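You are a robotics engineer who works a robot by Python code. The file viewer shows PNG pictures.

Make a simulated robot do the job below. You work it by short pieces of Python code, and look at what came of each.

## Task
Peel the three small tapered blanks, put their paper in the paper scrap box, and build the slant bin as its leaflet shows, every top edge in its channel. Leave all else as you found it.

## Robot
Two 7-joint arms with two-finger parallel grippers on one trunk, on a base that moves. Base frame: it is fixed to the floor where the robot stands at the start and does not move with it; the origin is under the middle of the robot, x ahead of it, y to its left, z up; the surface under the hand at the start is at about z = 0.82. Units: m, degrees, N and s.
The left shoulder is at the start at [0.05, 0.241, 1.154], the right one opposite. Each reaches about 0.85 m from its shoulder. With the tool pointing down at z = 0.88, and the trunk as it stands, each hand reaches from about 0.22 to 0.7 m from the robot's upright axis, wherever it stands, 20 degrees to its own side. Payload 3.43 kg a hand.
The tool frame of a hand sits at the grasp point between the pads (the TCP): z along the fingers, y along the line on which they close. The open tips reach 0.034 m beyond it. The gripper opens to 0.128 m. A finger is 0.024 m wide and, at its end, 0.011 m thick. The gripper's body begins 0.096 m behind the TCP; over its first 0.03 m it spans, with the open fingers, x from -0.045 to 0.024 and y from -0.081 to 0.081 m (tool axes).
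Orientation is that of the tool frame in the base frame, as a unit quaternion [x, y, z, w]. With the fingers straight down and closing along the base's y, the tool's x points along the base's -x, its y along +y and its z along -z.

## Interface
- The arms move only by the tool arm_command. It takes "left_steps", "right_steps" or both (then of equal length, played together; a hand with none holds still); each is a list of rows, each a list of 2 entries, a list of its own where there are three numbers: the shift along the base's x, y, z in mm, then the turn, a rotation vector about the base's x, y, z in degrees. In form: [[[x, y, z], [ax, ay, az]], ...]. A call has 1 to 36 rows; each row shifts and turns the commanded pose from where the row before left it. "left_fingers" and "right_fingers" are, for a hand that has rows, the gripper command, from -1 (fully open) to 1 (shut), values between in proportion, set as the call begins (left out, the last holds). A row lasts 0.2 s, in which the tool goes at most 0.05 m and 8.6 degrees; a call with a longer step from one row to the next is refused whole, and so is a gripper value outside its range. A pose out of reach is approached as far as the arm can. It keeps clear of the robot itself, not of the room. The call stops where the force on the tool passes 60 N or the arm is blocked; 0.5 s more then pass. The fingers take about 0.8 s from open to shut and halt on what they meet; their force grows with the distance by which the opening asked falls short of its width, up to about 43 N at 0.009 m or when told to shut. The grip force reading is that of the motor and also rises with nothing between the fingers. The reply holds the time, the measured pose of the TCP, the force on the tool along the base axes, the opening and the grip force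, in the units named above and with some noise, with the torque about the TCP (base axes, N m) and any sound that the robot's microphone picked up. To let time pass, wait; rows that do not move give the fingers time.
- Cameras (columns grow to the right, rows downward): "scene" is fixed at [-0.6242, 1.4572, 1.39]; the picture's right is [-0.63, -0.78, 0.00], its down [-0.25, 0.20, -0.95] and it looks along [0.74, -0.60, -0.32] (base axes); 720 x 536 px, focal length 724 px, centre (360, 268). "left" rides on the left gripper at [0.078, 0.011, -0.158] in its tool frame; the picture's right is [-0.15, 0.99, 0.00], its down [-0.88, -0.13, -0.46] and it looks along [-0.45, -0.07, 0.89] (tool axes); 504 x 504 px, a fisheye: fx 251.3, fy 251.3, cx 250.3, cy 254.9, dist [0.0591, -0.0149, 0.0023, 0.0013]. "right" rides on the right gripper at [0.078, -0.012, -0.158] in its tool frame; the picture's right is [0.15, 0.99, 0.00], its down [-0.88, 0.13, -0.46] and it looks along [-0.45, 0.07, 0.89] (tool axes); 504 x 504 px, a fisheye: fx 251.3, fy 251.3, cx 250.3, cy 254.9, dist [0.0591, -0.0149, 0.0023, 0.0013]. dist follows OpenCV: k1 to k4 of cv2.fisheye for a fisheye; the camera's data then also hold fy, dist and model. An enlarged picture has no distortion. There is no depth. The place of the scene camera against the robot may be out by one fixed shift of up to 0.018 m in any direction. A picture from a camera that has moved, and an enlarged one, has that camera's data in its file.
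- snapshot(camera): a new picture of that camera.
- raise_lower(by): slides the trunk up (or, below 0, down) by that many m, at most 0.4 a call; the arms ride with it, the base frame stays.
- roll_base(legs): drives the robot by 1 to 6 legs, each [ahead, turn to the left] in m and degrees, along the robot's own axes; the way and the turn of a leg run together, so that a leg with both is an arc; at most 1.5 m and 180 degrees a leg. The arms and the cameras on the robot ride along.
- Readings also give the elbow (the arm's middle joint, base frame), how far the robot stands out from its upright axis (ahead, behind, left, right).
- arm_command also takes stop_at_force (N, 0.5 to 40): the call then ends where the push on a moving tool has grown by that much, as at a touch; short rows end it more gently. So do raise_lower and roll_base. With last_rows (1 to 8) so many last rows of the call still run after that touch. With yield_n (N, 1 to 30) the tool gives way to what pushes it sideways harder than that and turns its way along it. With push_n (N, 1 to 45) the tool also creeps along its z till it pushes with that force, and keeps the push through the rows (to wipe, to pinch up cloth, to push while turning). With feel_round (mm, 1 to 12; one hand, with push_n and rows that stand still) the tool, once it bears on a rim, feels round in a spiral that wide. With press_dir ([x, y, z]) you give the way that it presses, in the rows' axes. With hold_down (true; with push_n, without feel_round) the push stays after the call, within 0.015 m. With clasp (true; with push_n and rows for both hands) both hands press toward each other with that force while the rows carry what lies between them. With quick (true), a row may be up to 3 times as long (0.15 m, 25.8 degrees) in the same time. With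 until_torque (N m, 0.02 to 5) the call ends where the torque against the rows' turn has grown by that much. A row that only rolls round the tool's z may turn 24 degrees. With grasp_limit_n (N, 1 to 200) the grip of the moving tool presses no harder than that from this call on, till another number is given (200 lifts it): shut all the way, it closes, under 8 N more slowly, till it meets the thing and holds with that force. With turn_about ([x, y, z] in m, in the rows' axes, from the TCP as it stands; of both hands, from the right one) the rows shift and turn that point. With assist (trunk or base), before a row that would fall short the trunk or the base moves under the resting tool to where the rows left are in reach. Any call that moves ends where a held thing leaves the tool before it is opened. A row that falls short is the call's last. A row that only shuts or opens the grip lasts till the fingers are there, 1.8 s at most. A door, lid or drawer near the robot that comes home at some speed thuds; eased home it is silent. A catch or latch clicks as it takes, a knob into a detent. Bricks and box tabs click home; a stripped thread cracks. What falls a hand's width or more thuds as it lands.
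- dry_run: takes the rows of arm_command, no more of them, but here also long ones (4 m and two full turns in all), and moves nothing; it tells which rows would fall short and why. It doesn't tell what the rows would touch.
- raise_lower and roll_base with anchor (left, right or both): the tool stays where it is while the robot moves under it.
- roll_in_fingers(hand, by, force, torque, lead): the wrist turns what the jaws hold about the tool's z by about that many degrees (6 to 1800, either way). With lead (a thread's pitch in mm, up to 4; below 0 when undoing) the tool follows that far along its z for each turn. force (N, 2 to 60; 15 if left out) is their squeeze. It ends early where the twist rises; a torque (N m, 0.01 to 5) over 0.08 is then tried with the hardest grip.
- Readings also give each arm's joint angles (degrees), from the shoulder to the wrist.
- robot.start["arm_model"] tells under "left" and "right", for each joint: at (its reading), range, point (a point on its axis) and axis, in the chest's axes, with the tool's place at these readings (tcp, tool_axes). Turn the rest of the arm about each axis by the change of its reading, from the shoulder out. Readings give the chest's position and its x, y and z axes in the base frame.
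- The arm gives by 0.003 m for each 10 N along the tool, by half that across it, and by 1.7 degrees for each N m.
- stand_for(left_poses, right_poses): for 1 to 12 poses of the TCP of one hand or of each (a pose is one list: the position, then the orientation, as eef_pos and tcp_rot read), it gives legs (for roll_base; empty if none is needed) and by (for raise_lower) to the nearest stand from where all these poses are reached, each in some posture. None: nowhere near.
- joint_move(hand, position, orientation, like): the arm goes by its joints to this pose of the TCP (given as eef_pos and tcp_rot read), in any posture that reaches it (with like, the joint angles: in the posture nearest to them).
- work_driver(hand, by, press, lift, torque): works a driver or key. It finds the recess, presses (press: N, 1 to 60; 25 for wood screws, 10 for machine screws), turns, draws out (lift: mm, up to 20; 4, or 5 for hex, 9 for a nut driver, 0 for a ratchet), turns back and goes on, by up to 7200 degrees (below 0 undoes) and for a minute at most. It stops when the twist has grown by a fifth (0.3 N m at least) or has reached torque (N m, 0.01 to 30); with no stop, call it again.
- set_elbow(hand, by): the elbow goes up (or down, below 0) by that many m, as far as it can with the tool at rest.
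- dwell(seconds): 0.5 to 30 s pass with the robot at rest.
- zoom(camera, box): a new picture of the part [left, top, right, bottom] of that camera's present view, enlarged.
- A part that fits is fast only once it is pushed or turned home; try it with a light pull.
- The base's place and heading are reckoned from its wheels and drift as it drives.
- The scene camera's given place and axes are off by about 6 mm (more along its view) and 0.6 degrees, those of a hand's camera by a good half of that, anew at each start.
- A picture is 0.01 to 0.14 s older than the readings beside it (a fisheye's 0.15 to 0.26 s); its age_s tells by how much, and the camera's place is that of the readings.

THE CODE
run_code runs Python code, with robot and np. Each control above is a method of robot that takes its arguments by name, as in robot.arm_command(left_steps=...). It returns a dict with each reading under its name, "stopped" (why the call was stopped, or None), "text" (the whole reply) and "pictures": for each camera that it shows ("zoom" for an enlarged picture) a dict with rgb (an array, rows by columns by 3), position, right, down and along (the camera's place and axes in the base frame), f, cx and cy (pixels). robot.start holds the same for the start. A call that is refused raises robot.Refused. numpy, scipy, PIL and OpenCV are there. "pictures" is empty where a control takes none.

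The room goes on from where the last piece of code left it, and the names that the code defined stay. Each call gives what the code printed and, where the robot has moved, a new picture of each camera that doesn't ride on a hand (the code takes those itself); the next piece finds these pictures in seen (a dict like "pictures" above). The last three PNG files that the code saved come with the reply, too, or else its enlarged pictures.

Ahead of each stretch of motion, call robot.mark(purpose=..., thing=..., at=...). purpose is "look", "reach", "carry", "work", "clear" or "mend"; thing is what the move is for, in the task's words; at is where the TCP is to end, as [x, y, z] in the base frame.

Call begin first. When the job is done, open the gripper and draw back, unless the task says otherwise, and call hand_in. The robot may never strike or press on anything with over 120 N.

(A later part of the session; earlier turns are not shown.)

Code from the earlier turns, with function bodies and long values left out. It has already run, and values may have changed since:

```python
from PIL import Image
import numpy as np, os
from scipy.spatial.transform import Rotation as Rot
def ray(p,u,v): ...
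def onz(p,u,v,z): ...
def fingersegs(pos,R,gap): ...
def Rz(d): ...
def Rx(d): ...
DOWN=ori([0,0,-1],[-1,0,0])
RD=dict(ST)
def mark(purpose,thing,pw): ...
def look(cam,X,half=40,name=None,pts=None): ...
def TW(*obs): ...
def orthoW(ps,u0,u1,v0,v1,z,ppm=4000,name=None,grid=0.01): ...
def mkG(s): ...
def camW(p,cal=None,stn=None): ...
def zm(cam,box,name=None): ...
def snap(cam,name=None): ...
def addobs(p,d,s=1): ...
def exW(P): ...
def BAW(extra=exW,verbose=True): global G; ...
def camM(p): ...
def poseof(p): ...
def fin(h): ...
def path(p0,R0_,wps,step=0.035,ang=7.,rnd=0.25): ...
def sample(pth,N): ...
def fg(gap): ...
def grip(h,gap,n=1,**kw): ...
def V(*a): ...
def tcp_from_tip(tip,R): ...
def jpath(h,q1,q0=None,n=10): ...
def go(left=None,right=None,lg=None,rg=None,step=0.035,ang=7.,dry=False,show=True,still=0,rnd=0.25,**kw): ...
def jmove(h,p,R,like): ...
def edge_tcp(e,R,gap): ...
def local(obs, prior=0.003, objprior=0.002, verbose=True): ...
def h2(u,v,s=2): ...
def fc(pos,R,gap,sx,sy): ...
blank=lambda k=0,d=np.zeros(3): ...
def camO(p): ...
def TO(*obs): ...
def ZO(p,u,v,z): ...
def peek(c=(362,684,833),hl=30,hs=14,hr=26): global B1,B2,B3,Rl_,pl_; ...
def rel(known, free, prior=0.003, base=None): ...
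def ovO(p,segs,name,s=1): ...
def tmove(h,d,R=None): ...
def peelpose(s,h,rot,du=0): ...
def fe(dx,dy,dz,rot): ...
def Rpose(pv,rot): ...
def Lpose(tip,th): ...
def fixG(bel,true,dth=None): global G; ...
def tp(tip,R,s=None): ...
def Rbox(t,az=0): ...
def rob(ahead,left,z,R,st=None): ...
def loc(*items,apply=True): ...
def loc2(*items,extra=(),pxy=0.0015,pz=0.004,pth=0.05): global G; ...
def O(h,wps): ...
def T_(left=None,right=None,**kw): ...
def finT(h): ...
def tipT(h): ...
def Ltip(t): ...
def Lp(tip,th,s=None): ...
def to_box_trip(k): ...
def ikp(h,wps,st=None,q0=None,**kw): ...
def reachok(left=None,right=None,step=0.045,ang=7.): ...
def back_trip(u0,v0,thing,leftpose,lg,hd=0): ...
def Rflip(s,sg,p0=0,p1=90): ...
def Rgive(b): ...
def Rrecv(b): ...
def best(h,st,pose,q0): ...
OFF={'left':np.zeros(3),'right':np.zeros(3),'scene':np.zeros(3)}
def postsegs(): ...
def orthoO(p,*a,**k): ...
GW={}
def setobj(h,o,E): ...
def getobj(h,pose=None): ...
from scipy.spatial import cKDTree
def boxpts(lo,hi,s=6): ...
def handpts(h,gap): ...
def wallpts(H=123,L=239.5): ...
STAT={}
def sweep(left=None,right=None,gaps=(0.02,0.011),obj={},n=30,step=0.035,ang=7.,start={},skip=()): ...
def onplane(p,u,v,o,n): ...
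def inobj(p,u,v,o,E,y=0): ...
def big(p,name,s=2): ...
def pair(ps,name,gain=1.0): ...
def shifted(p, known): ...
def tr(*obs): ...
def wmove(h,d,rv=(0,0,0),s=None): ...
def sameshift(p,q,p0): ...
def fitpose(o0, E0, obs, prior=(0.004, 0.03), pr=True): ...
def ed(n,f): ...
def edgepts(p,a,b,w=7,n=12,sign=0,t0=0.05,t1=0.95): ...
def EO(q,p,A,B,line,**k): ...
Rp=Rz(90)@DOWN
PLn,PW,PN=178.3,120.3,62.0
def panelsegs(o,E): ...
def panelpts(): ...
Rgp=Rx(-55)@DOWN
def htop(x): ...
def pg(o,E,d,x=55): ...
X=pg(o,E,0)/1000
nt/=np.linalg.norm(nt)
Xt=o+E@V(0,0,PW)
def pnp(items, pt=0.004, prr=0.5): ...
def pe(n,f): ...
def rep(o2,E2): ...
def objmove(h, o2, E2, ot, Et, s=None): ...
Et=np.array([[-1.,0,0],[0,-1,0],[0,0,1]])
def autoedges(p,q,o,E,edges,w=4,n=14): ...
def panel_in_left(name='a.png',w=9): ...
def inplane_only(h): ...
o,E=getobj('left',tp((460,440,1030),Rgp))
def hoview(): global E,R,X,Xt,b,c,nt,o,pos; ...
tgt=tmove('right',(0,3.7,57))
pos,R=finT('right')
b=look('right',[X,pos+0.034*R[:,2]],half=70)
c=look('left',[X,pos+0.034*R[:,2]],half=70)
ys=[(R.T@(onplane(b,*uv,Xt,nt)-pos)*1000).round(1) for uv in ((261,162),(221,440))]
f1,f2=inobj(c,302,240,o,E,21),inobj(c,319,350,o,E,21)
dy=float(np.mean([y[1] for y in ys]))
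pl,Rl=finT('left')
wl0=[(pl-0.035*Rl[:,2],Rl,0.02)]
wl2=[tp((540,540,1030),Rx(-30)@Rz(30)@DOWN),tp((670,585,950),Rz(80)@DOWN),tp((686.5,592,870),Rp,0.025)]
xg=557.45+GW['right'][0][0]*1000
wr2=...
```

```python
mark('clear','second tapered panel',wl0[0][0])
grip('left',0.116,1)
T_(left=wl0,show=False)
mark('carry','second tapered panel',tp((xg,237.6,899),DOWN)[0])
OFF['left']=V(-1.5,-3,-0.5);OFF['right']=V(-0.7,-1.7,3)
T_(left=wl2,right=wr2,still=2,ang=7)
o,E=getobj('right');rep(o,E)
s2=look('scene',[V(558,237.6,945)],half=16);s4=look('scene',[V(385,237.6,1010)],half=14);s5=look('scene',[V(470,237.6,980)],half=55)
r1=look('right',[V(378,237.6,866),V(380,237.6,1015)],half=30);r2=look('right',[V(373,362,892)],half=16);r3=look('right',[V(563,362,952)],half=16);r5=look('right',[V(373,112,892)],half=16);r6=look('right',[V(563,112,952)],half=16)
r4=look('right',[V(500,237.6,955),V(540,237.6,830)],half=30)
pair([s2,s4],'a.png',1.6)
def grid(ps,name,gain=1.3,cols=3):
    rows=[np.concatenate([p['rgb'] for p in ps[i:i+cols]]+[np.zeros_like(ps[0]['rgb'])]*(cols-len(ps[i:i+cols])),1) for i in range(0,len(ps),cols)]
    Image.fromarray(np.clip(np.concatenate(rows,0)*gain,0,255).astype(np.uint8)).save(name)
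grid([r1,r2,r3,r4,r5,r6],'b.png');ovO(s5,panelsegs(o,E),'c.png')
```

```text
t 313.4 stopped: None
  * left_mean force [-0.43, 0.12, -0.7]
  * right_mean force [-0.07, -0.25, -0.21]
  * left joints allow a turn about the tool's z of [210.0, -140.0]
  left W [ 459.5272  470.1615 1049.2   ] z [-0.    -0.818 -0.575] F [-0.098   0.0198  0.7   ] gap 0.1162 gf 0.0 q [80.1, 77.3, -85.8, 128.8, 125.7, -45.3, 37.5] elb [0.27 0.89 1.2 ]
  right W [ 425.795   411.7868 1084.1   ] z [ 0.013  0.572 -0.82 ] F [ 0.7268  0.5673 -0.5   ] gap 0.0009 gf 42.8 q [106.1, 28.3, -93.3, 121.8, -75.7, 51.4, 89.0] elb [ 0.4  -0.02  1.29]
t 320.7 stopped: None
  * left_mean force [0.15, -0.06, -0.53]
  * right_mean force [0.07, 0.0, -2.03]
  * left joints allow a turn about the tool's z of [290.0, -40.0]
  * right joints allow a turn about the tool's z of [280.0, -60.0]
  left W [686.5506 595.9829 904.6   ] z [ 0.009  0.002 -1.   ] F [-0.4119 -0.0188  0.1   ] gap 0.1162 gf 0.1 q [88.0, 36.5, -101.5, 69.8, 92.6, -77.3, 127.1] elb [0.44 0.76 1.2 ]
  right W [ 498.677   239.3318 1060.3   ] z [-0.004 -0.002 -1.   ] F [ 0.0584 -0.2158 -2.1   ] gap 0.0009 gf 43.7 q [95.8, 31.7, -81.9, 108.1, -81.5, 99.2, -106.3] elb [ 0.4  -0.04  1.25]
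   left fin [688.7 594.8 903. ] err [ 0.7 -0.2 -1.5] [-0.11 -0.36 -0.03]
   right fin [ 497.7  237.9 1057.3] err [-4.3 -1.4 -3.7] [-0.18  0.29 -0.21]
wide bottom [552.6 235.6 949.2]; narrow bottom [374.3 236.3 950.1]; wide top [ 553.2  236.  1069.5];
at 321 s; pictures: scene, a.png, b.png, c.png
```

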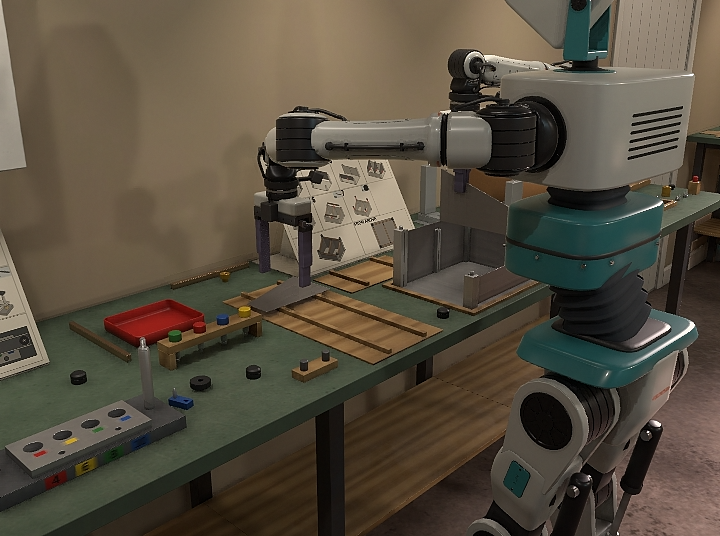

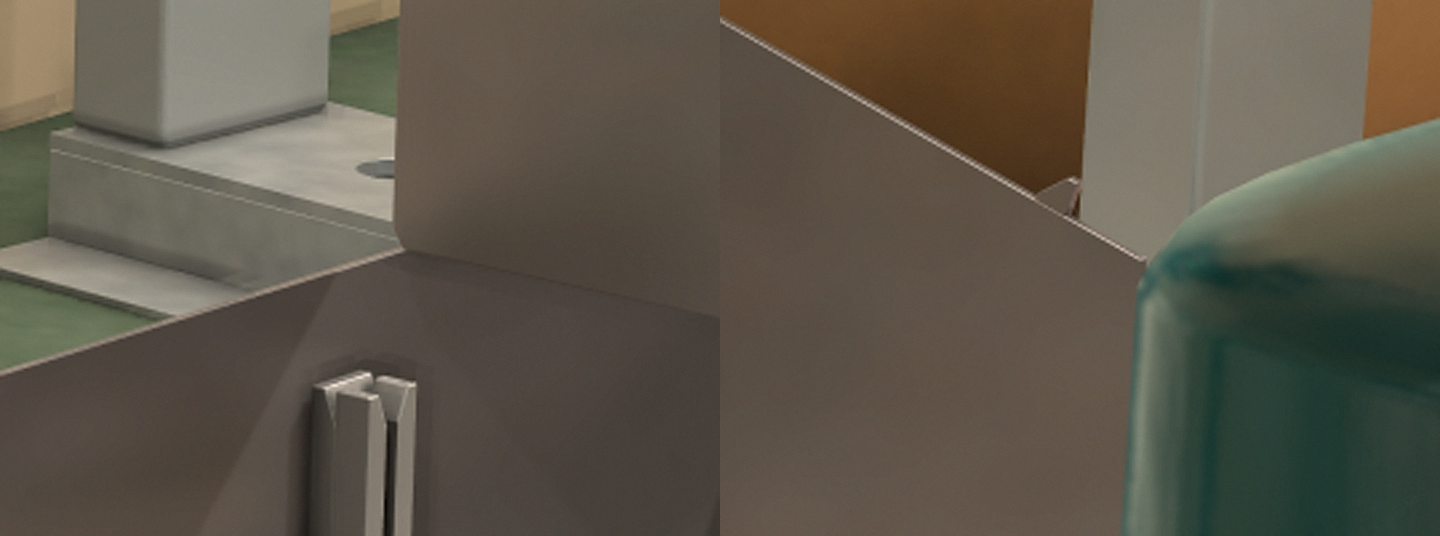

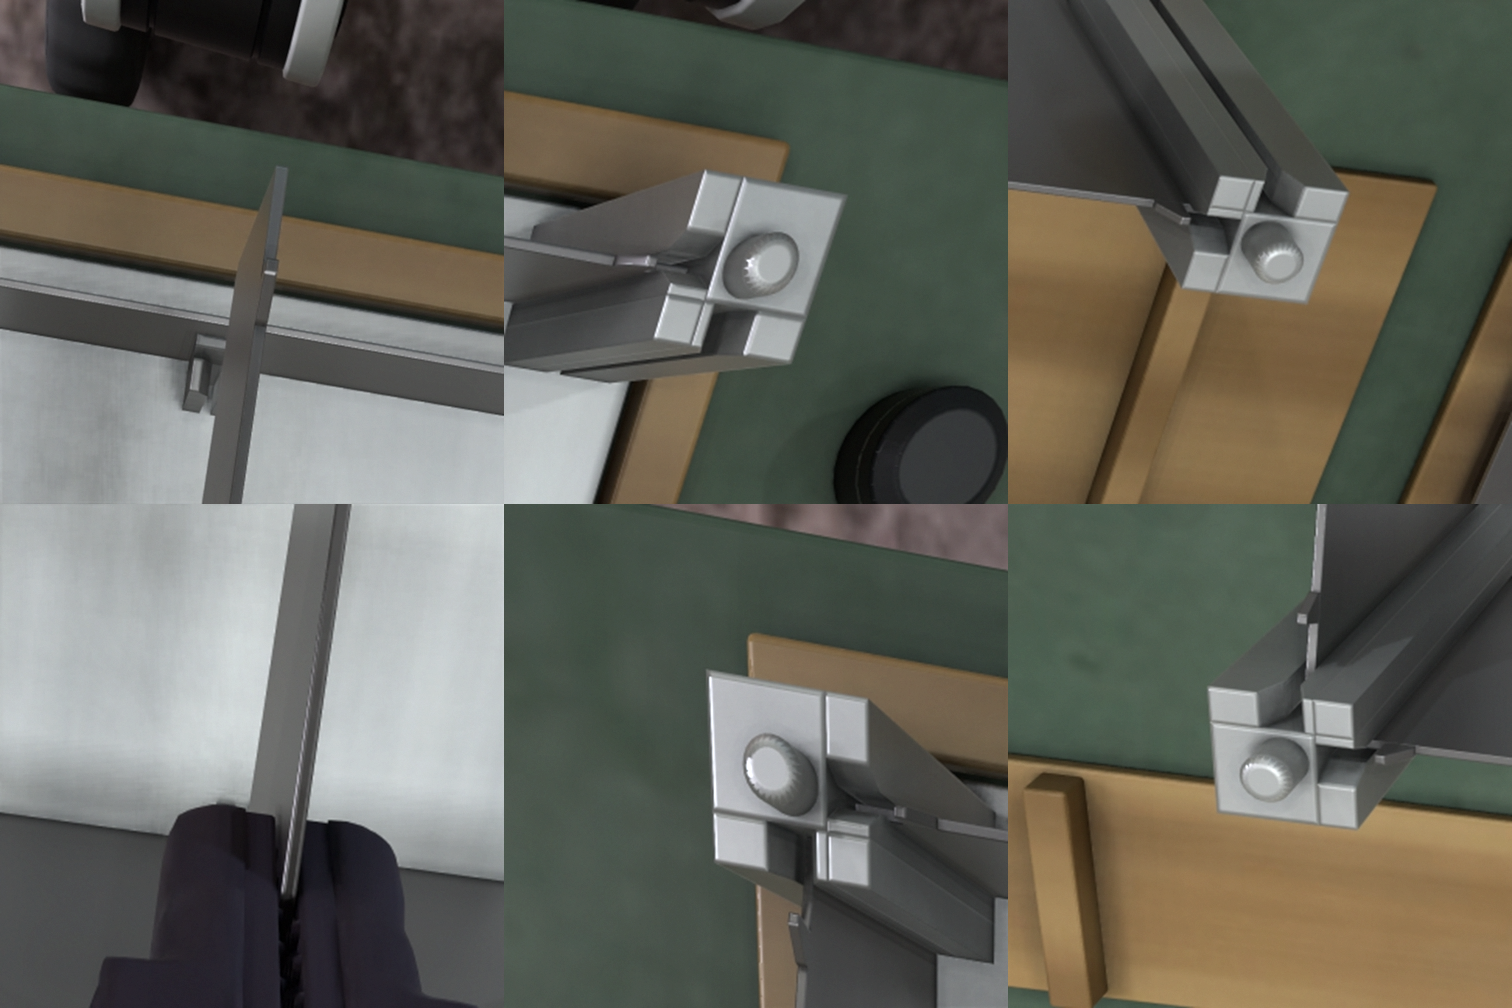

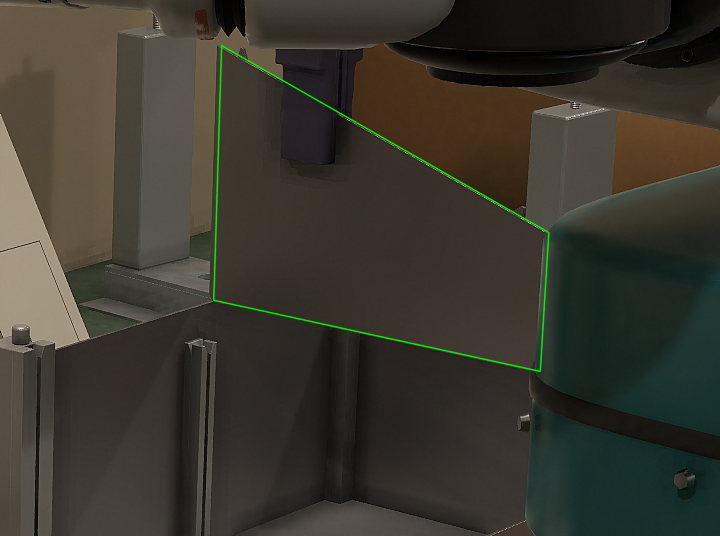

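```python
fr=pnp([(r2,{'FLw':(201,170),'FLo':(343,196),'FLs':(288,363),'FLi':(150,339)}),(r3,{'BLi':(213,175),'BLs':(340,192),'BLo':(300,303),'BLw':(175,289)}),
        (r5,{'FRo':(203,166),'FRw':(365,195),'FRi':(365,382),'FRs':(211,358)}),(r6,{'BRs':(200,182),'BRi':(345,200),'BRw':(350,324),'BRo':(208,307)})])
def sc(p,t=(-0.2,-0.05,0.15)):
    q=camO(p);q['position']=q['position']+V(*t);return q
q2=sc(s2);q4=sc(s4)
obs=EO(q2,s2,(400,0),(393,215),pe('w',-1),w=5)+EO(q2,s2,(410,251),(715,316),pe('bot',-1),w=5)+EO(q4,s4,(5,20),(300,190),pe('top',1),w=4,sign=1)\
  +[(fr(r1),281,168,(PLn,0,PN),None)]+EO(fr(r1),r1,(231,300),(203,500),pe('bot',1),w=4)+EO(fr(r4),r4,(294,0),(252,280),pe('bot',1),w=4)+EO(fr(r4),r4,(351,0),(311,280),pe('top',-1),w=4)
o2,E2=fitpose(o,E,obs,prior=(0.004,0.02));rep(o2,E2)
eu=np.array([1.,0,0])
def onp(q,u,v,X,n):
    c0,d=ray(q,u,v);return (c0+d*((np.array(X)/1000-c0)@n)/(d@n))*1000
print('back rib',onp(q2,366,396,(552.3,0,0),eu),onp(q2,417,382,(552.3,0,0),eu))
print('front rib',onz(fr(r1),197,335,0.8663)*1000,onz(fr(r1),185,389,0.8663)*1000,onz(fr(r1),182,409,0.8233)*1000,onz(fr(r1),197,411,0.8233)*1000)
```

```text
pnp res [0.1 0.2 0.1 0.1 0.1 0.3 0.2 0.3 0.1 0.1 0.4 0.  0.1 0.1 0.2 0.2] t [ 1.  -2.2  0.2] r [0.42 0.06 0.03]
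res [ 0.1  0.1 -0.  -0.  -0.1  0.1  0.2  0.  -0.  -0.1 -0.   0.1  0.1 -0.   0.1] d [ 1.8 -0.3 -0.1] rot [ 0.03 -0.1   0.07]
wide bottom [554.4 235.4 949.2]; narrow bottom [376.1 235.8 949.8]; wide top [ 554.8  235.7 1069.5]; 
back rib [552.3    243.9124 928.7168] [552.3    231.9583 928.3614]
front rib [374.8256 232.5337 866.3   ] [384.6428 231.5853 866.3   ] [384.3225 232.4924 823.3   ] [384.2102 236.1096 823.3   ]
at 321 s; pictures: none, as the robot has not moved
```

```python
OFF['right']=OFF['right']+V(1.8,-0.3,0)
setobj('right',o2,E2)
w=[objmove('right',o2,E2,V(556.3,237.8,940),Et,0.005),objmove('right',o2,E2,V(556.3,237.8,920),Et,0.006),objmove('right',o2,E2,V(557.3,237.8,872),Et,0.012)]
r=go(right=w,stop_at_force=6,rnd=0,still=1)
o,E=getobj('right');rep(o,E)
s2=look('scene',[V(550,237.6,915)],half=24);r1=look('right',[V(378,237.6,866),V(380,237.6,935)],half=26);r5=look('right',[V(373,112,892)],half=20);r2=look('right',[V(373,362,892)],half=20)
pair([s2],'a.png',1.5);grid([r5,r1,r2],'b.png')
```

```text
t 324.3 stopped: None
  * right joints allow a turn about the tool's z of [280.0, -60.0]
  left W [686.5506 595.9829 904.7   ] z [ 0.009  0.002 -1.   ] F [ 0.098  -0.0198  0.3   ] gap 0.1162 gf 0.1 q [88.3, 36.3, -102.9, 69.6, 93.3, -76.2, 127.0] elb [0.44 0.75 1.21]
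  right W [499.8741 239.702  982.8   ] z [-0.    -0.002 -1.   ] F [ 0.5089 -0.5109 -1.3   ] gap 0.0009 gf 42.7 q [88.0, 32.3, -87.9, 109.8, -91.2, 91.6, -106.8] elb [ 0.4  -0.04  1.21]
   right fin [501.1 239.5 981.5] err [-3.4 -1.7 -2.2] [-0.22  0.39  0.12]
wide bottom [558.  237.7 873.4]; narrow bottom [379.7 236.7 873.7]; wide top [558.2 237.8 993.7];
at 324 s; pictures: scene, a.png, b.png
```

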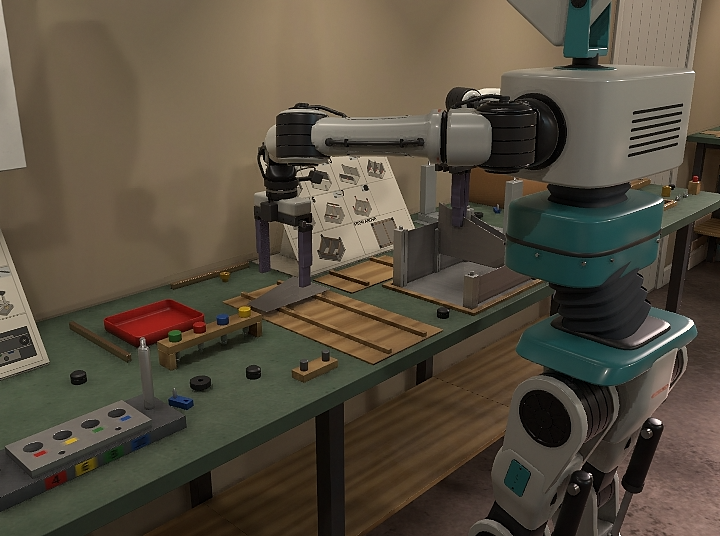

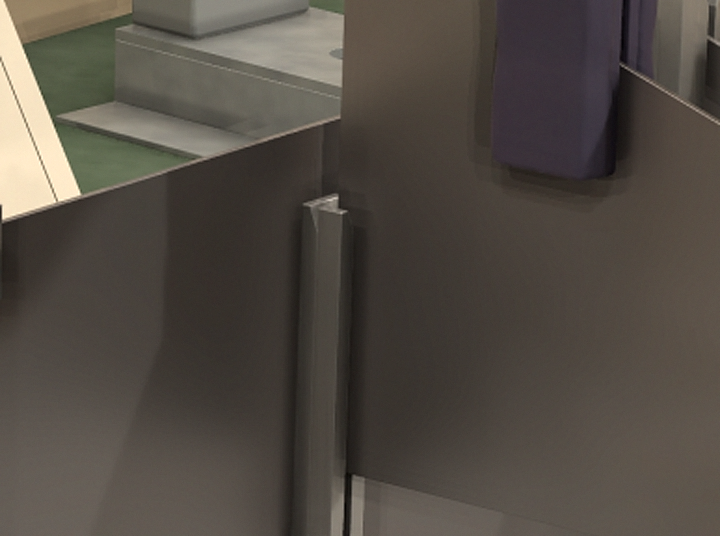

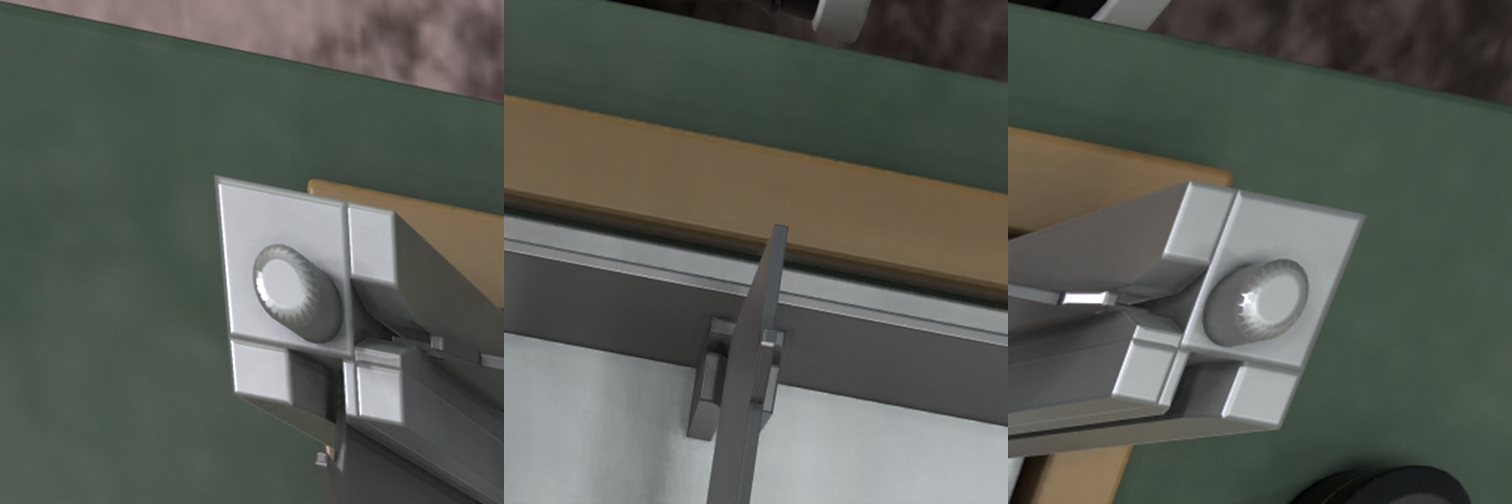

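```python
fr=pnp([(r5,{'FRo':(215,176),'FRw':(394,211),'FRi':(403,422),'FRs':(234,392)}),(r2,{'FLw':(181,181),'FLo':(358,215),'FLs':(273,429),'FLi':(103,398)})],prr=0.3)
q=fr(r1)
print('narrow top',onz(q,278,226,0.9357)*1000,'chamfer',onz(q,231,335,0.8757)*1000)
e,_,_=edgepts(r1,(227,350),(203,500),w=4);print([onz(q,*x,0.8737)*1000 for x in e])
print('rib corners',onz(q,208,317,0.8663)*1000,onz(q,282,331,0.8663)*1000,onz(q,196,399,0.8663)*1000,onz(q,270,413,0.8663)*1000)
```

```text
pnp res [0.2 0.1 0.3 0.1 0.1 0.1 0.1 0.1] t [-2.3 -0.2  0.6] r [-0.    0.1   0.19]
narrow top [377.7076 237.0736 935.7   ] chamfer [377.8174 236.1886 875.7   ]
[array([380.1948, 235.7124, 873.7   ]), array([396.7797, 235.8512, 873.7   ])]
rib corners [374.6538 232.8479 866.3   ] [374.6351 243.7782 866.3   ] [384.6667 232.8991 866.3   ] [384.6809 244.0438 866.3   ]
at 324 s; pictures: none, as the robot has not moved
```

```python
rv=(0,0,-0.5)
w=[wmove('right',(1.2,0.6,-3),rv,s=0.003),wmove('right',(1.2,0.6,-18),rv,s=0.005),wmove('right',(1.0,0.6,-44),rv,s=0.012),wmove('right',(1.0,0.6,-55),rv,s=0.003)]
r=go(right=w,stop_at_force=10,rnd=0)
o,E=getobj('right');rep(o,E)
s2=look('scene',[V(480,237.6,880)],half=45);ovO(s2,panelsegs(V(557.45,237.8,822.3),Et),'a.png')
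r1=look('right',[V(378,237.6,882),V(450,237.6,822)],half=40,name='b.png')
pL=snap('left');print(tipT('left')*1000)
orthoO(pL,0.62,0.79,0.48,0.72,0.8319,ppm=3000,name='c.png',grid=0.02)
```

```text
t 327.8 stopped: stopped in row 11 (right hand): the force on the tool changed by as much as was asked; the commanded pose now lies on the row's line, as far along as the tool got
  * right joints allow a turn about the tool's z of [280.0, -60.0]
  * stopped in row 11 (right hand) the force on the tool changed by as much as was asked; the commanded pose now lies on the row's line, as far along as the tool got
  left W [686.3347 595.9245 904.8   ] z [ 0.009  0.002 -1.   ] F [ 0.4703 -0.1971 -0.9   ] gap 0.1162 gf 0.1 q [88.3, 36.2, -102.9, 69.6, 93.4, -76.2, 127.0] elb [0.44 0.75 1.21]
  right W [502.189  240.0503 932.8   ] z [-0.002 -0.002 -1.   ] F [-0.7288 -1.5871  1.5   ] gap 0.0009 gf 43.4 q [83.0, 31.9, -91.4, 108.6, -97.2, 87.3, -106.8] elb [ 0.39 -0.04  1.19]
   right fin [500.8 240.9 930.7] err [-4.7 -1.   2.1] [-0.36  0.3   0.13]
wide bottom [557.9 238.3 822.8]; narrow bottom [379.6 238.8 822.8]; wide top [557.9 238.7 943.1]; 
[687.1918 591.6975 868.67  ]
at 328 s; pictures: scene, a.png, b.png, c.png
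```

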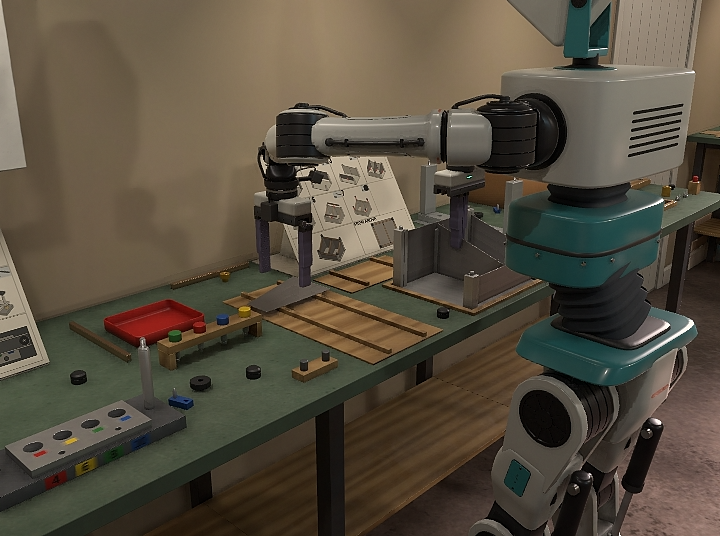

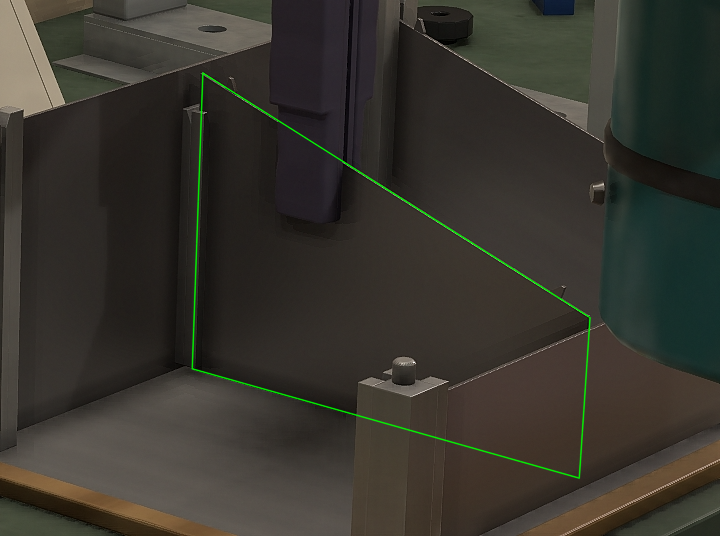

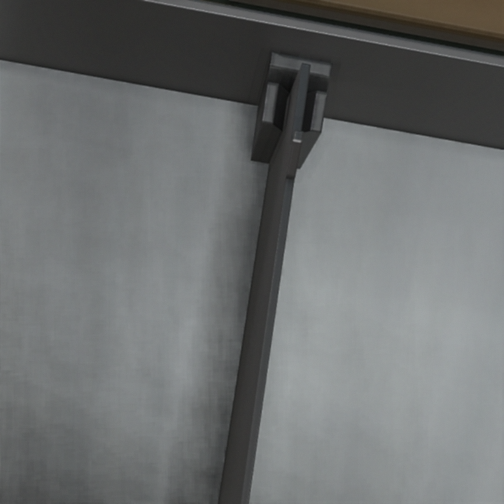

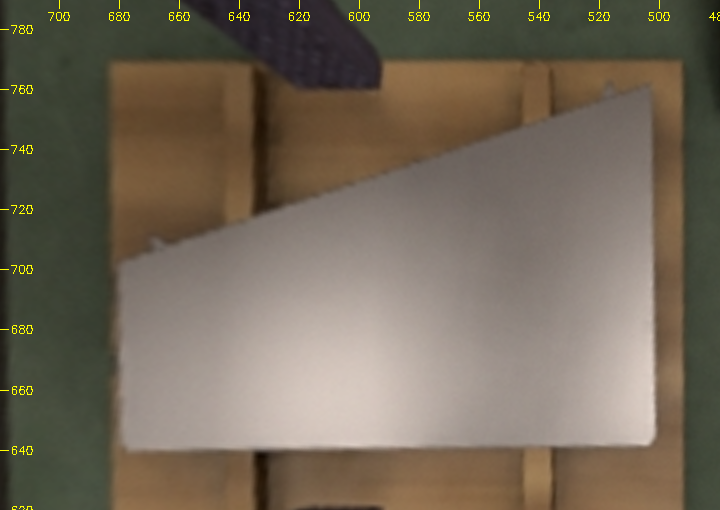

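```python
STAT['pM']=V(557.45,237.8,822.3)+panelpts()@Et.T
mark('clear','second tapered panel',finT('right')[0]+V(0,0,55))
go(right=[wmove('right',(0,0,1))],rg=0.024,still=2,show=False)
mark('reach','third tapered panel',tp((688,592,825),Rp)[0])
go(left=[wmove('left',(1,0.3,-27)),wmove('left',(1,0.3,-43.2),s=0.006)],right=[wmove('right',(-2,0,52))],step=0.02,stop_at_force=6,still=1,lg=0.112)
pL=snap('left');print(tipT('left')*1000)
orthoO(pL,0.62,0.79,0.48,0.72,0.8319,ppm=3500,name='a.png',grid=0.02)
pos,R=finT('left');a=look('scene',[V(688,592,835)],half=36);ovO(a,fingersegs(pos,R,RD['left_finger_gap']),'b.png')
```

```text
t 331.3 stopped: None
  * left joints allow a turn about the tool's z of [290.0, -40.0]
  * right joints allow a turn about the tool's z of [280.0, -60.0]
  left W [687.5328 596.8046 860.4   ] z [ 0.009  0.002 -1.   ] F [-0.6288 -0.5871  0.    ] gap 0.1122 gf 0.1 q [83.5, 34.5, -102.9, 66.0, 91.5, -72.3, 125.8] elb [0.44 0.75 1.19]
  right W [501.995  241.1097 985.9   ] z [-0.002 -0.002 -1.   ] F [-0.4911 -0.4109 -0.4   ] gap 0.0238 gf 0.2 q [87.9, 32.0, -87.3, 109.8, -91.1, 92.3, -106.0] elb [ 0.4  -0.04  1.21]
   left fin [689.6 594.9 859.2] err [ 0.6 -0.4 -2.1] [-0.08 -0.42 -0.1 ]
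   right fin [498.4 241.4 984.3] err [-0.3  0.5  0.5] [ 0.08 -0.02  0.  ]
[688.385  591.8573 824.7454]
at 331 s; pictures: scene, a.png, b.png
```

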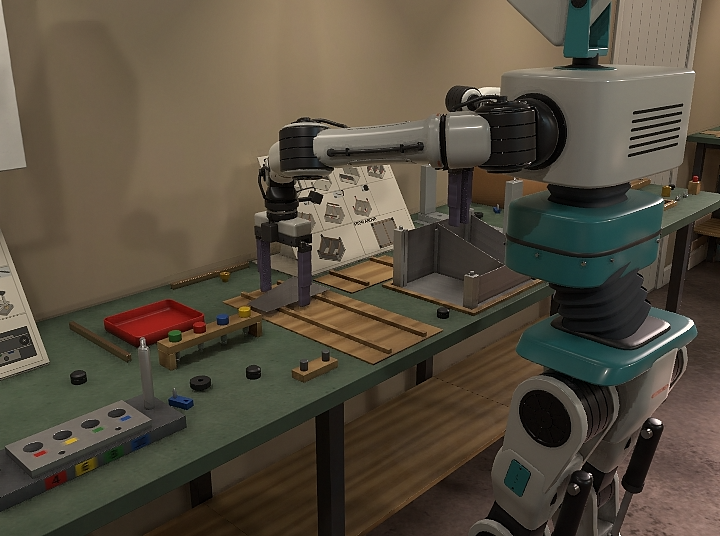

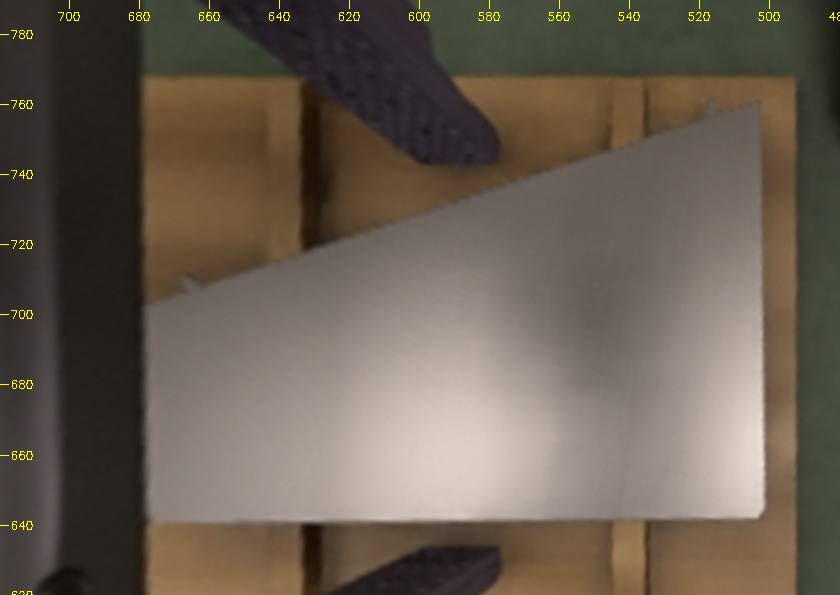

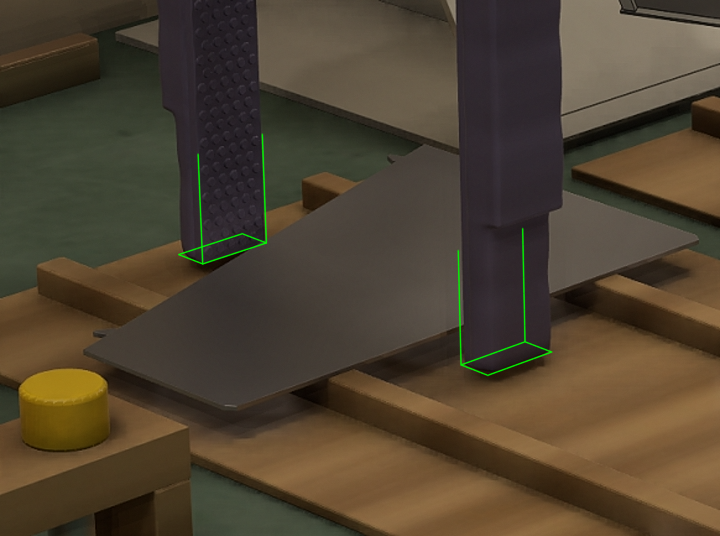

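```python
go(left=[wmove('left',(0,0,-0.5))],lg=0,still=4)
GW['left']=(np.array([0.0895,0.048,0.0285]),Rz(0.8)@np.array([[-1.,0,0],[0,0,-1],[0,-1,0]]))
setobj('left',*panel_in_left());inplane_only('left');print(GW['left'])
wl=[wmove('left',(0,0,12),s=0.008)]+O('left',[tp((665,580,905),Rp),tp((545,520,1000),Rx(-22)@Rz(35)@DOWN)])
OFF['left']=V(-2,1,0.5);OFF['right']=V(-1.5,-3,0.5)
wl+=O('left',[tp((460,440,1030),Rgp)])
o,E=getobj('left',tp((460,440,1030),Rgp));Rt=np.c_[E[:,0],-E[:,1],-E[:,2]]
wr=[tp((480,245,1030),Rz(-40)@DOWN),tp((445,280,1100),Rx(15)@Rz(-130)@DOWN),tp(pg(o,E,85),Rt),tp(pg(o,E,30),Rt)]
ikp('left',wl);ikp('right',wr)
sweep(wl,wr,gaps=(0.094,0.024),obj={'left':panelpts()})
```

```text
t 332.9 stopped: None
  * left_mean force [-0.28, 0.27, 0.31]
  * right_mean force [0.13, -0.26, -0.11]
  * left joints allow a turn about the tool's z of [290.0, -40.0]
  left W [687.3368 596.8442 860.5   ] z [ 0.009  0.002 -1.   ] F [-0.6475 -0.1752  0.2   ] gap 0.0934 gf 42.6 q [83.5, 34.5, -103.0, 66.1, 91.5, -72.3, 125.9] elb [0.44 0.75 1.19]
  right W [502.093  241.0899 985.6   ] z [-0.002 -0.002 -1.   ] F [ 0.1168 -0.4317  0.4   ] gap 0.0238 gf 0.1 q [87.9, 32.0, -87.3, 109.8, -91.1, 92.3, -106.0] elb [ 0.4  -0.04  1.21]
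   left fin [689.5 595.  859.4] err [ 0.5 -0.3 -1.4] [-0.07 -0.45 -0.09]
res [ 0.1 -0.1  0.2 -0.  -0.2 -0.  -0.1  0.2 -0.4  0.2] d [-1.8 -0.  -0.7] rot [ 0.2  -0.78 -1.16]
(array([0.0895, 0.0498, 0.0291]), array([[-0.9994,  0.    ,  0.0343],
       [-0.0343,  0.    , -0.9994],
       [ 0.    , -1.    ,  0.    ]]))
left [  85.   35. -103.   66.   92.  -74.  126.] err 0.000 elbow [0.44 0.75 1.19] wrist [0.69 0.6  1.11]
left [  92.   39. -101.   77.   94.  -80.  132.] err 0.000 elbow [0.43 0.77 1.22] wrist [0.67 0.58 1.18]
left [ 95.  61. -90. 110. 107. -75.  87.] err 0.000 elbow [0.35 0.85 1.23] wrist [0.55 0.62 1.25]
left [ 78.  77. -85. 128. 125. -45.  37.] err 0.000 elbow [0.28 0.9  1.2 ] wrist [0.46 0.66 1.18]
right [ 99.  32. -85. 112. -79.  96. -63.] err 0.000 elbow [ 0.39 -0.04  1.26] wrist [0.48 0.24 1.3 ]
right [104.  39. -78. 117. -67.  88.  28.] err 0.000 elbow [ 0.37 -0.07  1.29] wrist [0.44 0.21 1.36]
right [107.  41. -78. 124. -63.  67.  83.] err 0.000 elbow [ 0.36 -0.08  1.3 ] wrist [0.41 0.21 1.37]
right [104.  35. -83. 125. -72.  60.  88.] err 0.000 elbow [ 0.38 -0.06  1.29] wrist [0.41 0.24 1.32]
{('left', 'table'): (6, 0), ('left_obj', 'leaflet'): (31, 2), ('left_obj', 'table'): (11, 0), ('right', 'back'): (43, 0), ('right', 'pM'): (22, 0), ('left_obj', 'BL'): (72, 14), ('left_obj', 'right'): (24, 29), ('left', 'right'): (24, 29)}
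at 333 s; pictures: scene, a.png
```

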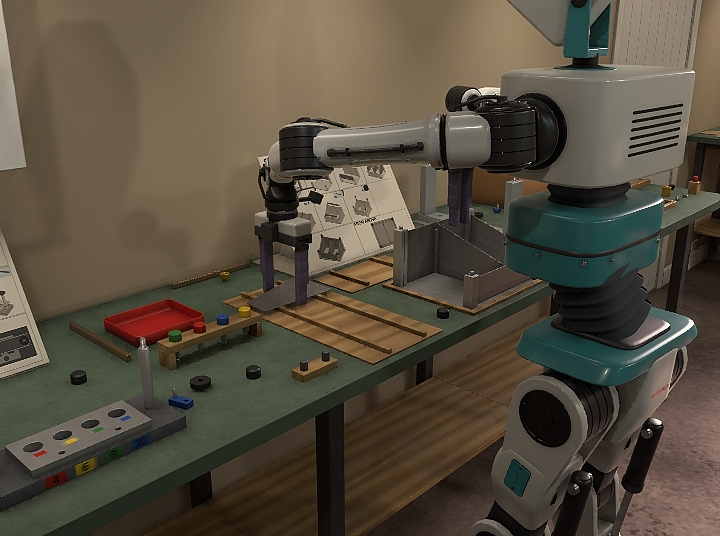

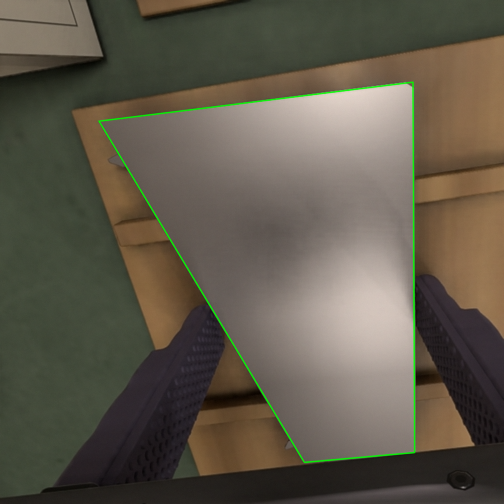

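```python
mark('carry','third tapered panel',wl[-1][0])
go(left=wl,right=O('right',wr),still=2,ang=7,step=0.032,rg=0.026)
hoview()
```

```text
t 339.6 stopped: None
  * left_mean force [-0.29, -0.02, -2.14]
  * right_mean force [-0.57, 0.13, -0.34]
  * left joints allow a turn about the tool's z of [210.0, -140.0]
  * right joints allow a turn about the tool's z of [170.0, -260.0]
  left W [ 462.2112  468.8029 1048.5   ] z [ 0.004 -0.824 -0.566] F [ 0.0417  1.2158 -2.1   ] gap 0.0934 gf 42.5 q [74.0, 77.2, -82.2, 128.4, 124.5, -44.4, 35.7] elb [0.27 0.9  1.2 ]
  right W [ 421.3539  378.201  1132.9   ] z [ 0.031  0.565 -0.824] F [ 0.3316 -0.8832  0.1   ] gap 0.0258 gf 0.1 q [104.9, 34.7, -84.5, 124.4, -72.1, 59.9, 87.8] elb [ 0.38 -0.05  1.3 ]
   left fin [ 460.9  467.7 1047.1] err [-1.1  0.9 -1.9] [-0.38 -0.13  0.17]
   right fin [ 424.1  380.  1130. ] err [2.9 0.9 0.8] [-0.49  0.19 -0.13]
grip point in right tool [-3.8  0.8 65.9] [[ 1.    -0.007 -0.002]
 [-0.007 -1.     0.002]
 [-0.002 -0.002 -1.   ]]
at 340 s; pictures: scene, c.png, b.png
```

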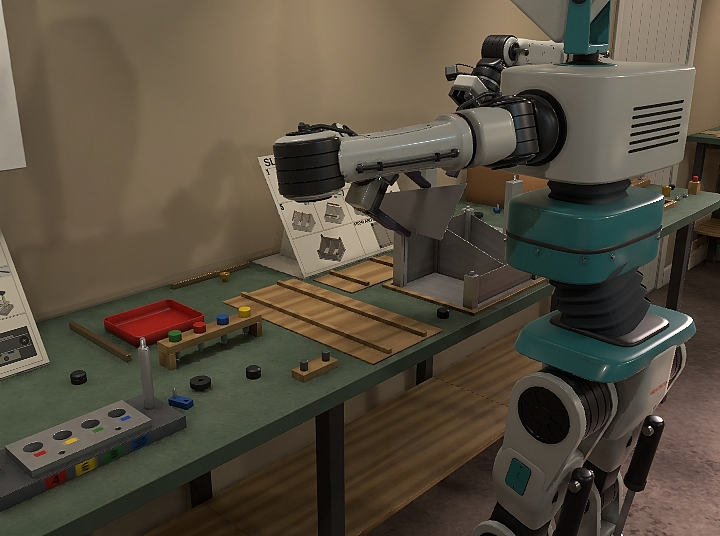

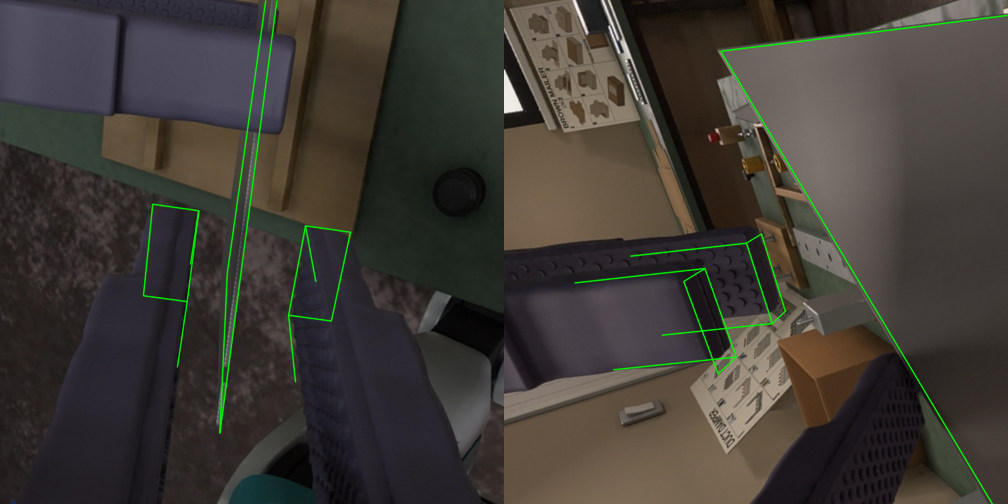

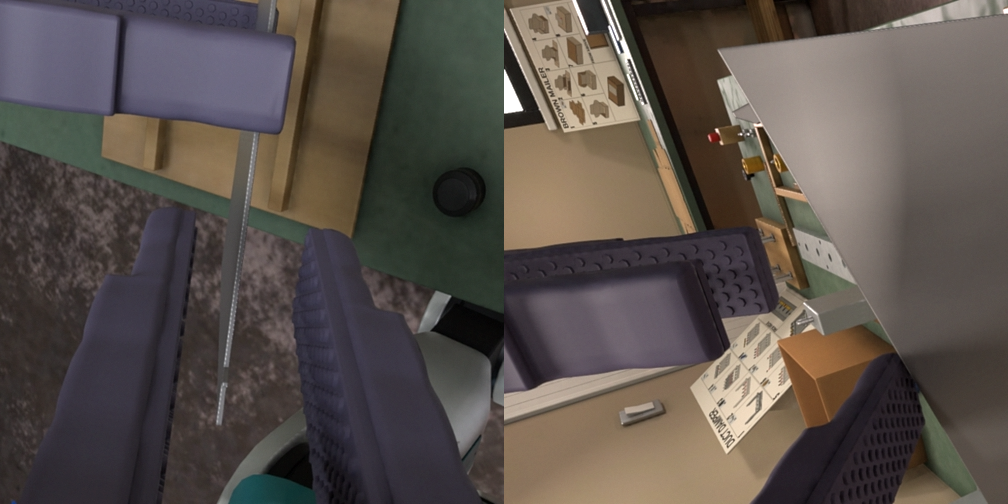

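```python
ys=[(R.T@(onplane(b,*uv,Xt,nt)-pos)*1000).round(1) for uv in ((274,0),(255,135),(219,424))];print(ys)
f1,f2=inobj(c,177,262,o,E,22),inobj(c,211,357,o,E,22);print(f1,f2,inobj(c,214,49,o,E,.75))
dy=float(np.mean([y[1] for y in ys]));dz=(f1[2]+f2[2])/2-77.5;print(dy,dz)
assert abs(dy)<4 and 52<dz<62 and 52<(f1[0]+f2[0])/2<60
tgt=tmove('right',(0.5,dy,dz))
mark('reach','third tapered panel',tgt[0])
go(right=[tmove('right',(0.5,dy,22)),tgt],step=0.016,still=1,stop_at_force=5,rg=0.022)
pos,R=finT('right')
b=look('right',[X,pos+0.034*R[:,2]],half=70);c=look('left',[X,pos+0.034*R[:,2]],half=70);pair([b,c],'b.png',1.4)
```

```text
[array([56.3, -0.4, 85.4]), array([22.2, -0.4, 74.4]), array([-56.4,   0.8,  48.8])]
[ 43.2  22.  134.7] [ 67.6  22.  134.8] [ -0.4   0.7 120.4]
0.0 57.25
t 342.4 stopped: None
  * right joints allow a turn about the tool's z of [80.0, -260.0]
  left W [ 462.2112  468.8029 1048.5   ] z [ 0.004 -0.824 -0.566] F [-0.0396 -0.196  -2.3   ] gap 0.0934 gf 42.4 q [74.1, 77.1, -82.2, 128.4, 124.5, -44.4, 35.7] elb [0.27 0.9  1.2 ]
  right W [ 425.892   411.2571 1083.4   ] z [ 0.031  0.565 -0.824] F [-0.1168  0.4317 -0.6   ] gap 0.0218 gf 0.0 q [100.9, 28.3, -90.0, 123.1, -82.0, 54.7, 92.5] elb [ 0.4  -0.02  1.28]
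   right fin [ 427.1  410.4 1083.1] err [ 3.4 -1.5  0.7] [-0.59  0.3  -0.21]
at 342 s; pictures: scene, b.png
```

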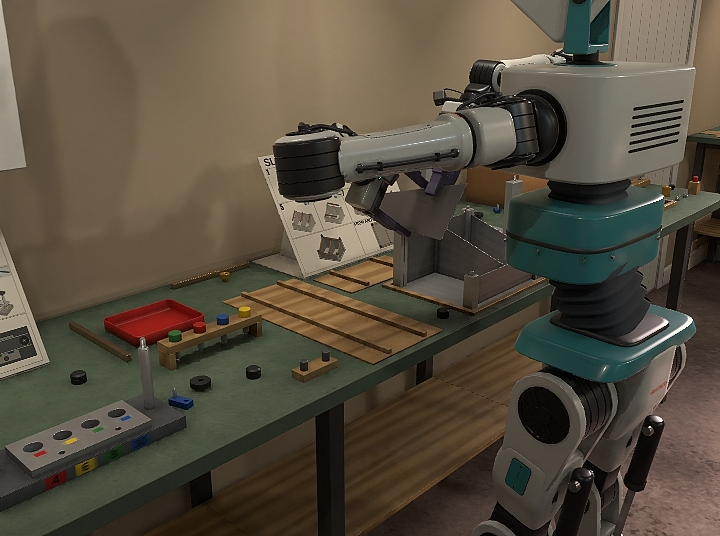

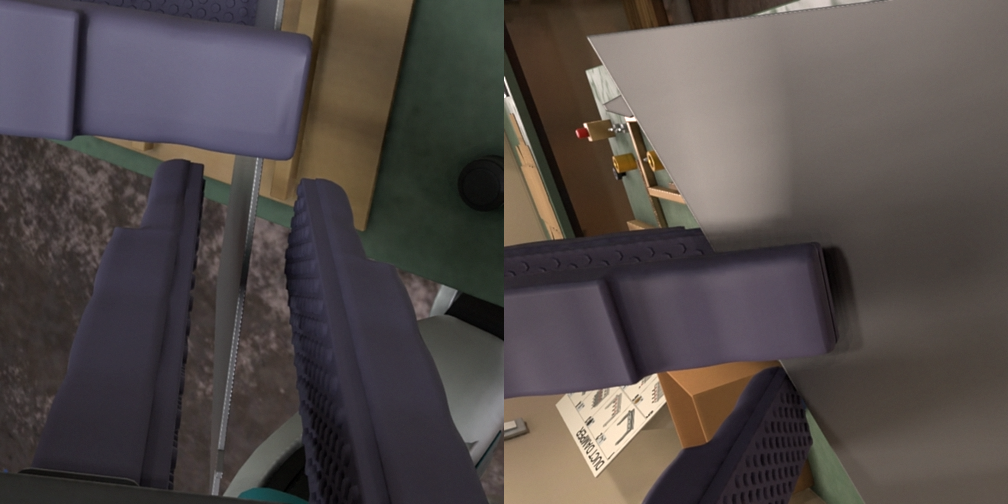

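```python
ys=[(R.T@(onplane(b,*uv,Xt,nt)-pos)*1000).round(1) for uv in ((259,160),(222,448))];print(ys)
f1,f2=inobj(c,305,244,o,E,21),inobj(c,322,353,o,E,21);print(f1,f2,'corner',inobj(c,83,37,o,E,.75))
dy=float(np.mean([y[1] for y in ys]))
go(right=[tmove('right',(0,np.clip(dy,-3,3)*0.8,0))],rg=0,still=4)
GW['right']=(np.array([-(f1[0]+f2[0])/2000-0.0004,0,0.1108]),np.array([[1.,0,0],[0,-1,0],[0,0,-1]]));print(GW['right'][0])
pl,Rl=finT('left')
wl0=[(pl-0.035*Rl[:,2],Rl,0.02)]
wl2=[tp((470,560,1065),Rx(-35)@Rz(-15)@DOWN),tp((460,600,1075),Rz(-60)@DOWN,0.004)]
xg=557.45+GW['right'][0][0]*1000
wr2=[tp((440,375,1085),Rx(15)@Rz(-165)@DOWN),tp((465,345,1090),Rz(-100)@DOWN),tp((495,360,1075),Rz(-20)@DOWN),tp((xg,362.6,1046),DOWN,0.02)]
ikp('left',wl0+wl2);ikp('right',wr2+[tp((498.5,362.6,899),DOWN)])
sweep(wl2,wr2,gaps=(0.116,0.0015),obj={'right':panelpts()},start={'left':wl0[0][:2]})
```

```text
[array([19.6,  0.3, 17.9]), array([-42.5,   1.1,  -2.3])]
[44.4 21.  77.2] [69.4 21.  78.3] corner [ -0.2   0.7 120.6]
t 344.1 stopped: None
  * left_mean force [-0.1, 0.42, -2.2]
  * right_mean force [-0.25, 0.22, 0.54]
  * right joints allow a turn about the tool's z of [80.0, -260.0]
  left W [ 462.1914  468.7048 1048.5   ] z [ 0.002 -0.826 -0.563] F [ 1.195  -0.6496 -1.6   ] gap 0.0934 gf 41.8 q [73.9, 77.1, -82.2, 128.3, 124.7, -44.3, 35.4] elb [0.27 0.9  1.2 ]
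  right W [ 425.892   411.2571 1083.4   ] z [ 0.032  0.569 -0.822] F [-0.707  -0.4693  0.    ] gap 0.0005 gf 43.0 q [100.8, 28.4, -90.0, 123.2, -82.1, 54.5, 92.4] elb [ 0.4  -0.02  1.28]
   right fin [ 427.1  411.8 1082.4] err [3.4 0.4 0.3] [-0.44  0.27 -0.16]
[-0.0573  0.      0.1108]
left [ 75.  83. -80. 128. 131. -50.  31.] err 0.000 elbow [0.25 0.91 1.21] wrist [0.46 0.69 1.2 ]
left [ 86.  83. -73. 123. 121. -76.  29.] err 0.000 elbow [0.25 0.91 1.23] wrist [0.47 0.71 1.29]
left [117.  64. -95. 125. 110. -98.   7.] err 0.000 elbow [0.33 0.86 1.29] wrist [0.46 0.6  1.34]
right [110.  22. -88. 112. -68.  77.  72.] err 0.000 elbow [0.4  0.01 1.33] wrist [0.44 0.31 1.35]
right [109.  14. -85. 101. -70.  95.   5.] err 0.000 elbow [0.42 0.05 1.33] wrist [0.47 0.35 1.36]
right [104.  10. -84.  94. -76.  97. -79.] err 0.000 elbow [0.43 0.07 1.3 ] wrist [0.49 0.36 1.34]
right [ 99.  10. -84.  94. -80.  97. -99.] err 0.000 elbow [0.44 0.07 1.28] wrist [0.5  0.36 1.32]
right [ 81.  10. -91.  96. -99.  88. -98.] err 0.000 elbow [0.44 0.07 1.18] wrist [0.5  0.36 1.17]
{('left', 'right'): (11, 0), ('left', 'right_obj'): (31, 0), ('right_obj', 'BL'): (9, 29), ('right_obj', 'back'): (24, 29), ('right_obj', 'FL'): (69, 29)}
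at 344 s; pictures: scene
```

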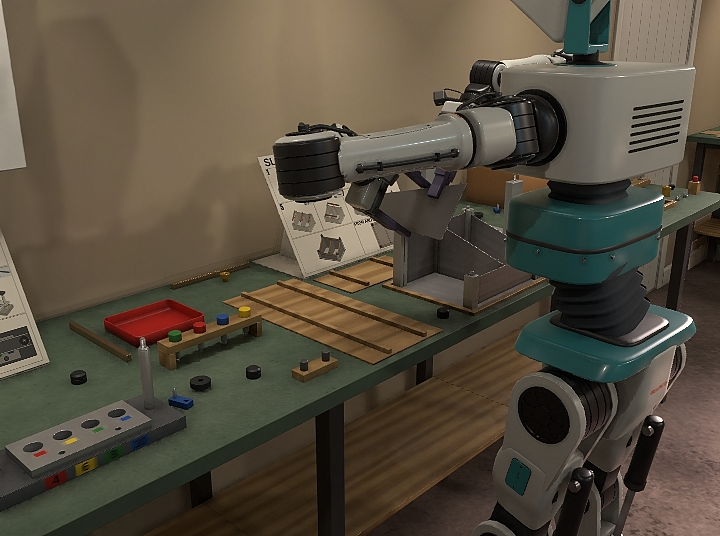

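```python
def lrdist(wl,wr,gaps,obj,start={},n=15):
    P={}
    for h,w in (('left',wl),('right',wr)):
        c_,X_,Q_=path(*(start.get(h) or finT(h)),w);i=np.linspace(0,len(X_)-1,n).astype(int);P[h]=[(X_[k],Rot.from_quat(Q_[k]).as_matrix()) for k in i]
    out=[]
    for k in range(n):
        B={}
        for h,g in zip(('left','right'),gaps):
            p,R_=P[h][k];B[h]=p+handpts(h,g)@R_.T
            if h in obj: oo,EE=getobj(h,(p,R_));B[h]=np.r_[B[h],oo+obj[h]@EE.T]
        out.append(round(cKDTree(B['left']).query(B['right'])[0].min()*1000))
    print(out)
lrdist(wl2,wr2,(0.116,0.0015),{'right':panelpts()},{'left':wl0[0][:2]})
```

```text
[11, 42, 76, 86, 86, 78, 68, 59, 54, 59, 77, 98, 104, 102, 99]
at 344 s; pictures: none, as the robot has not moved
```

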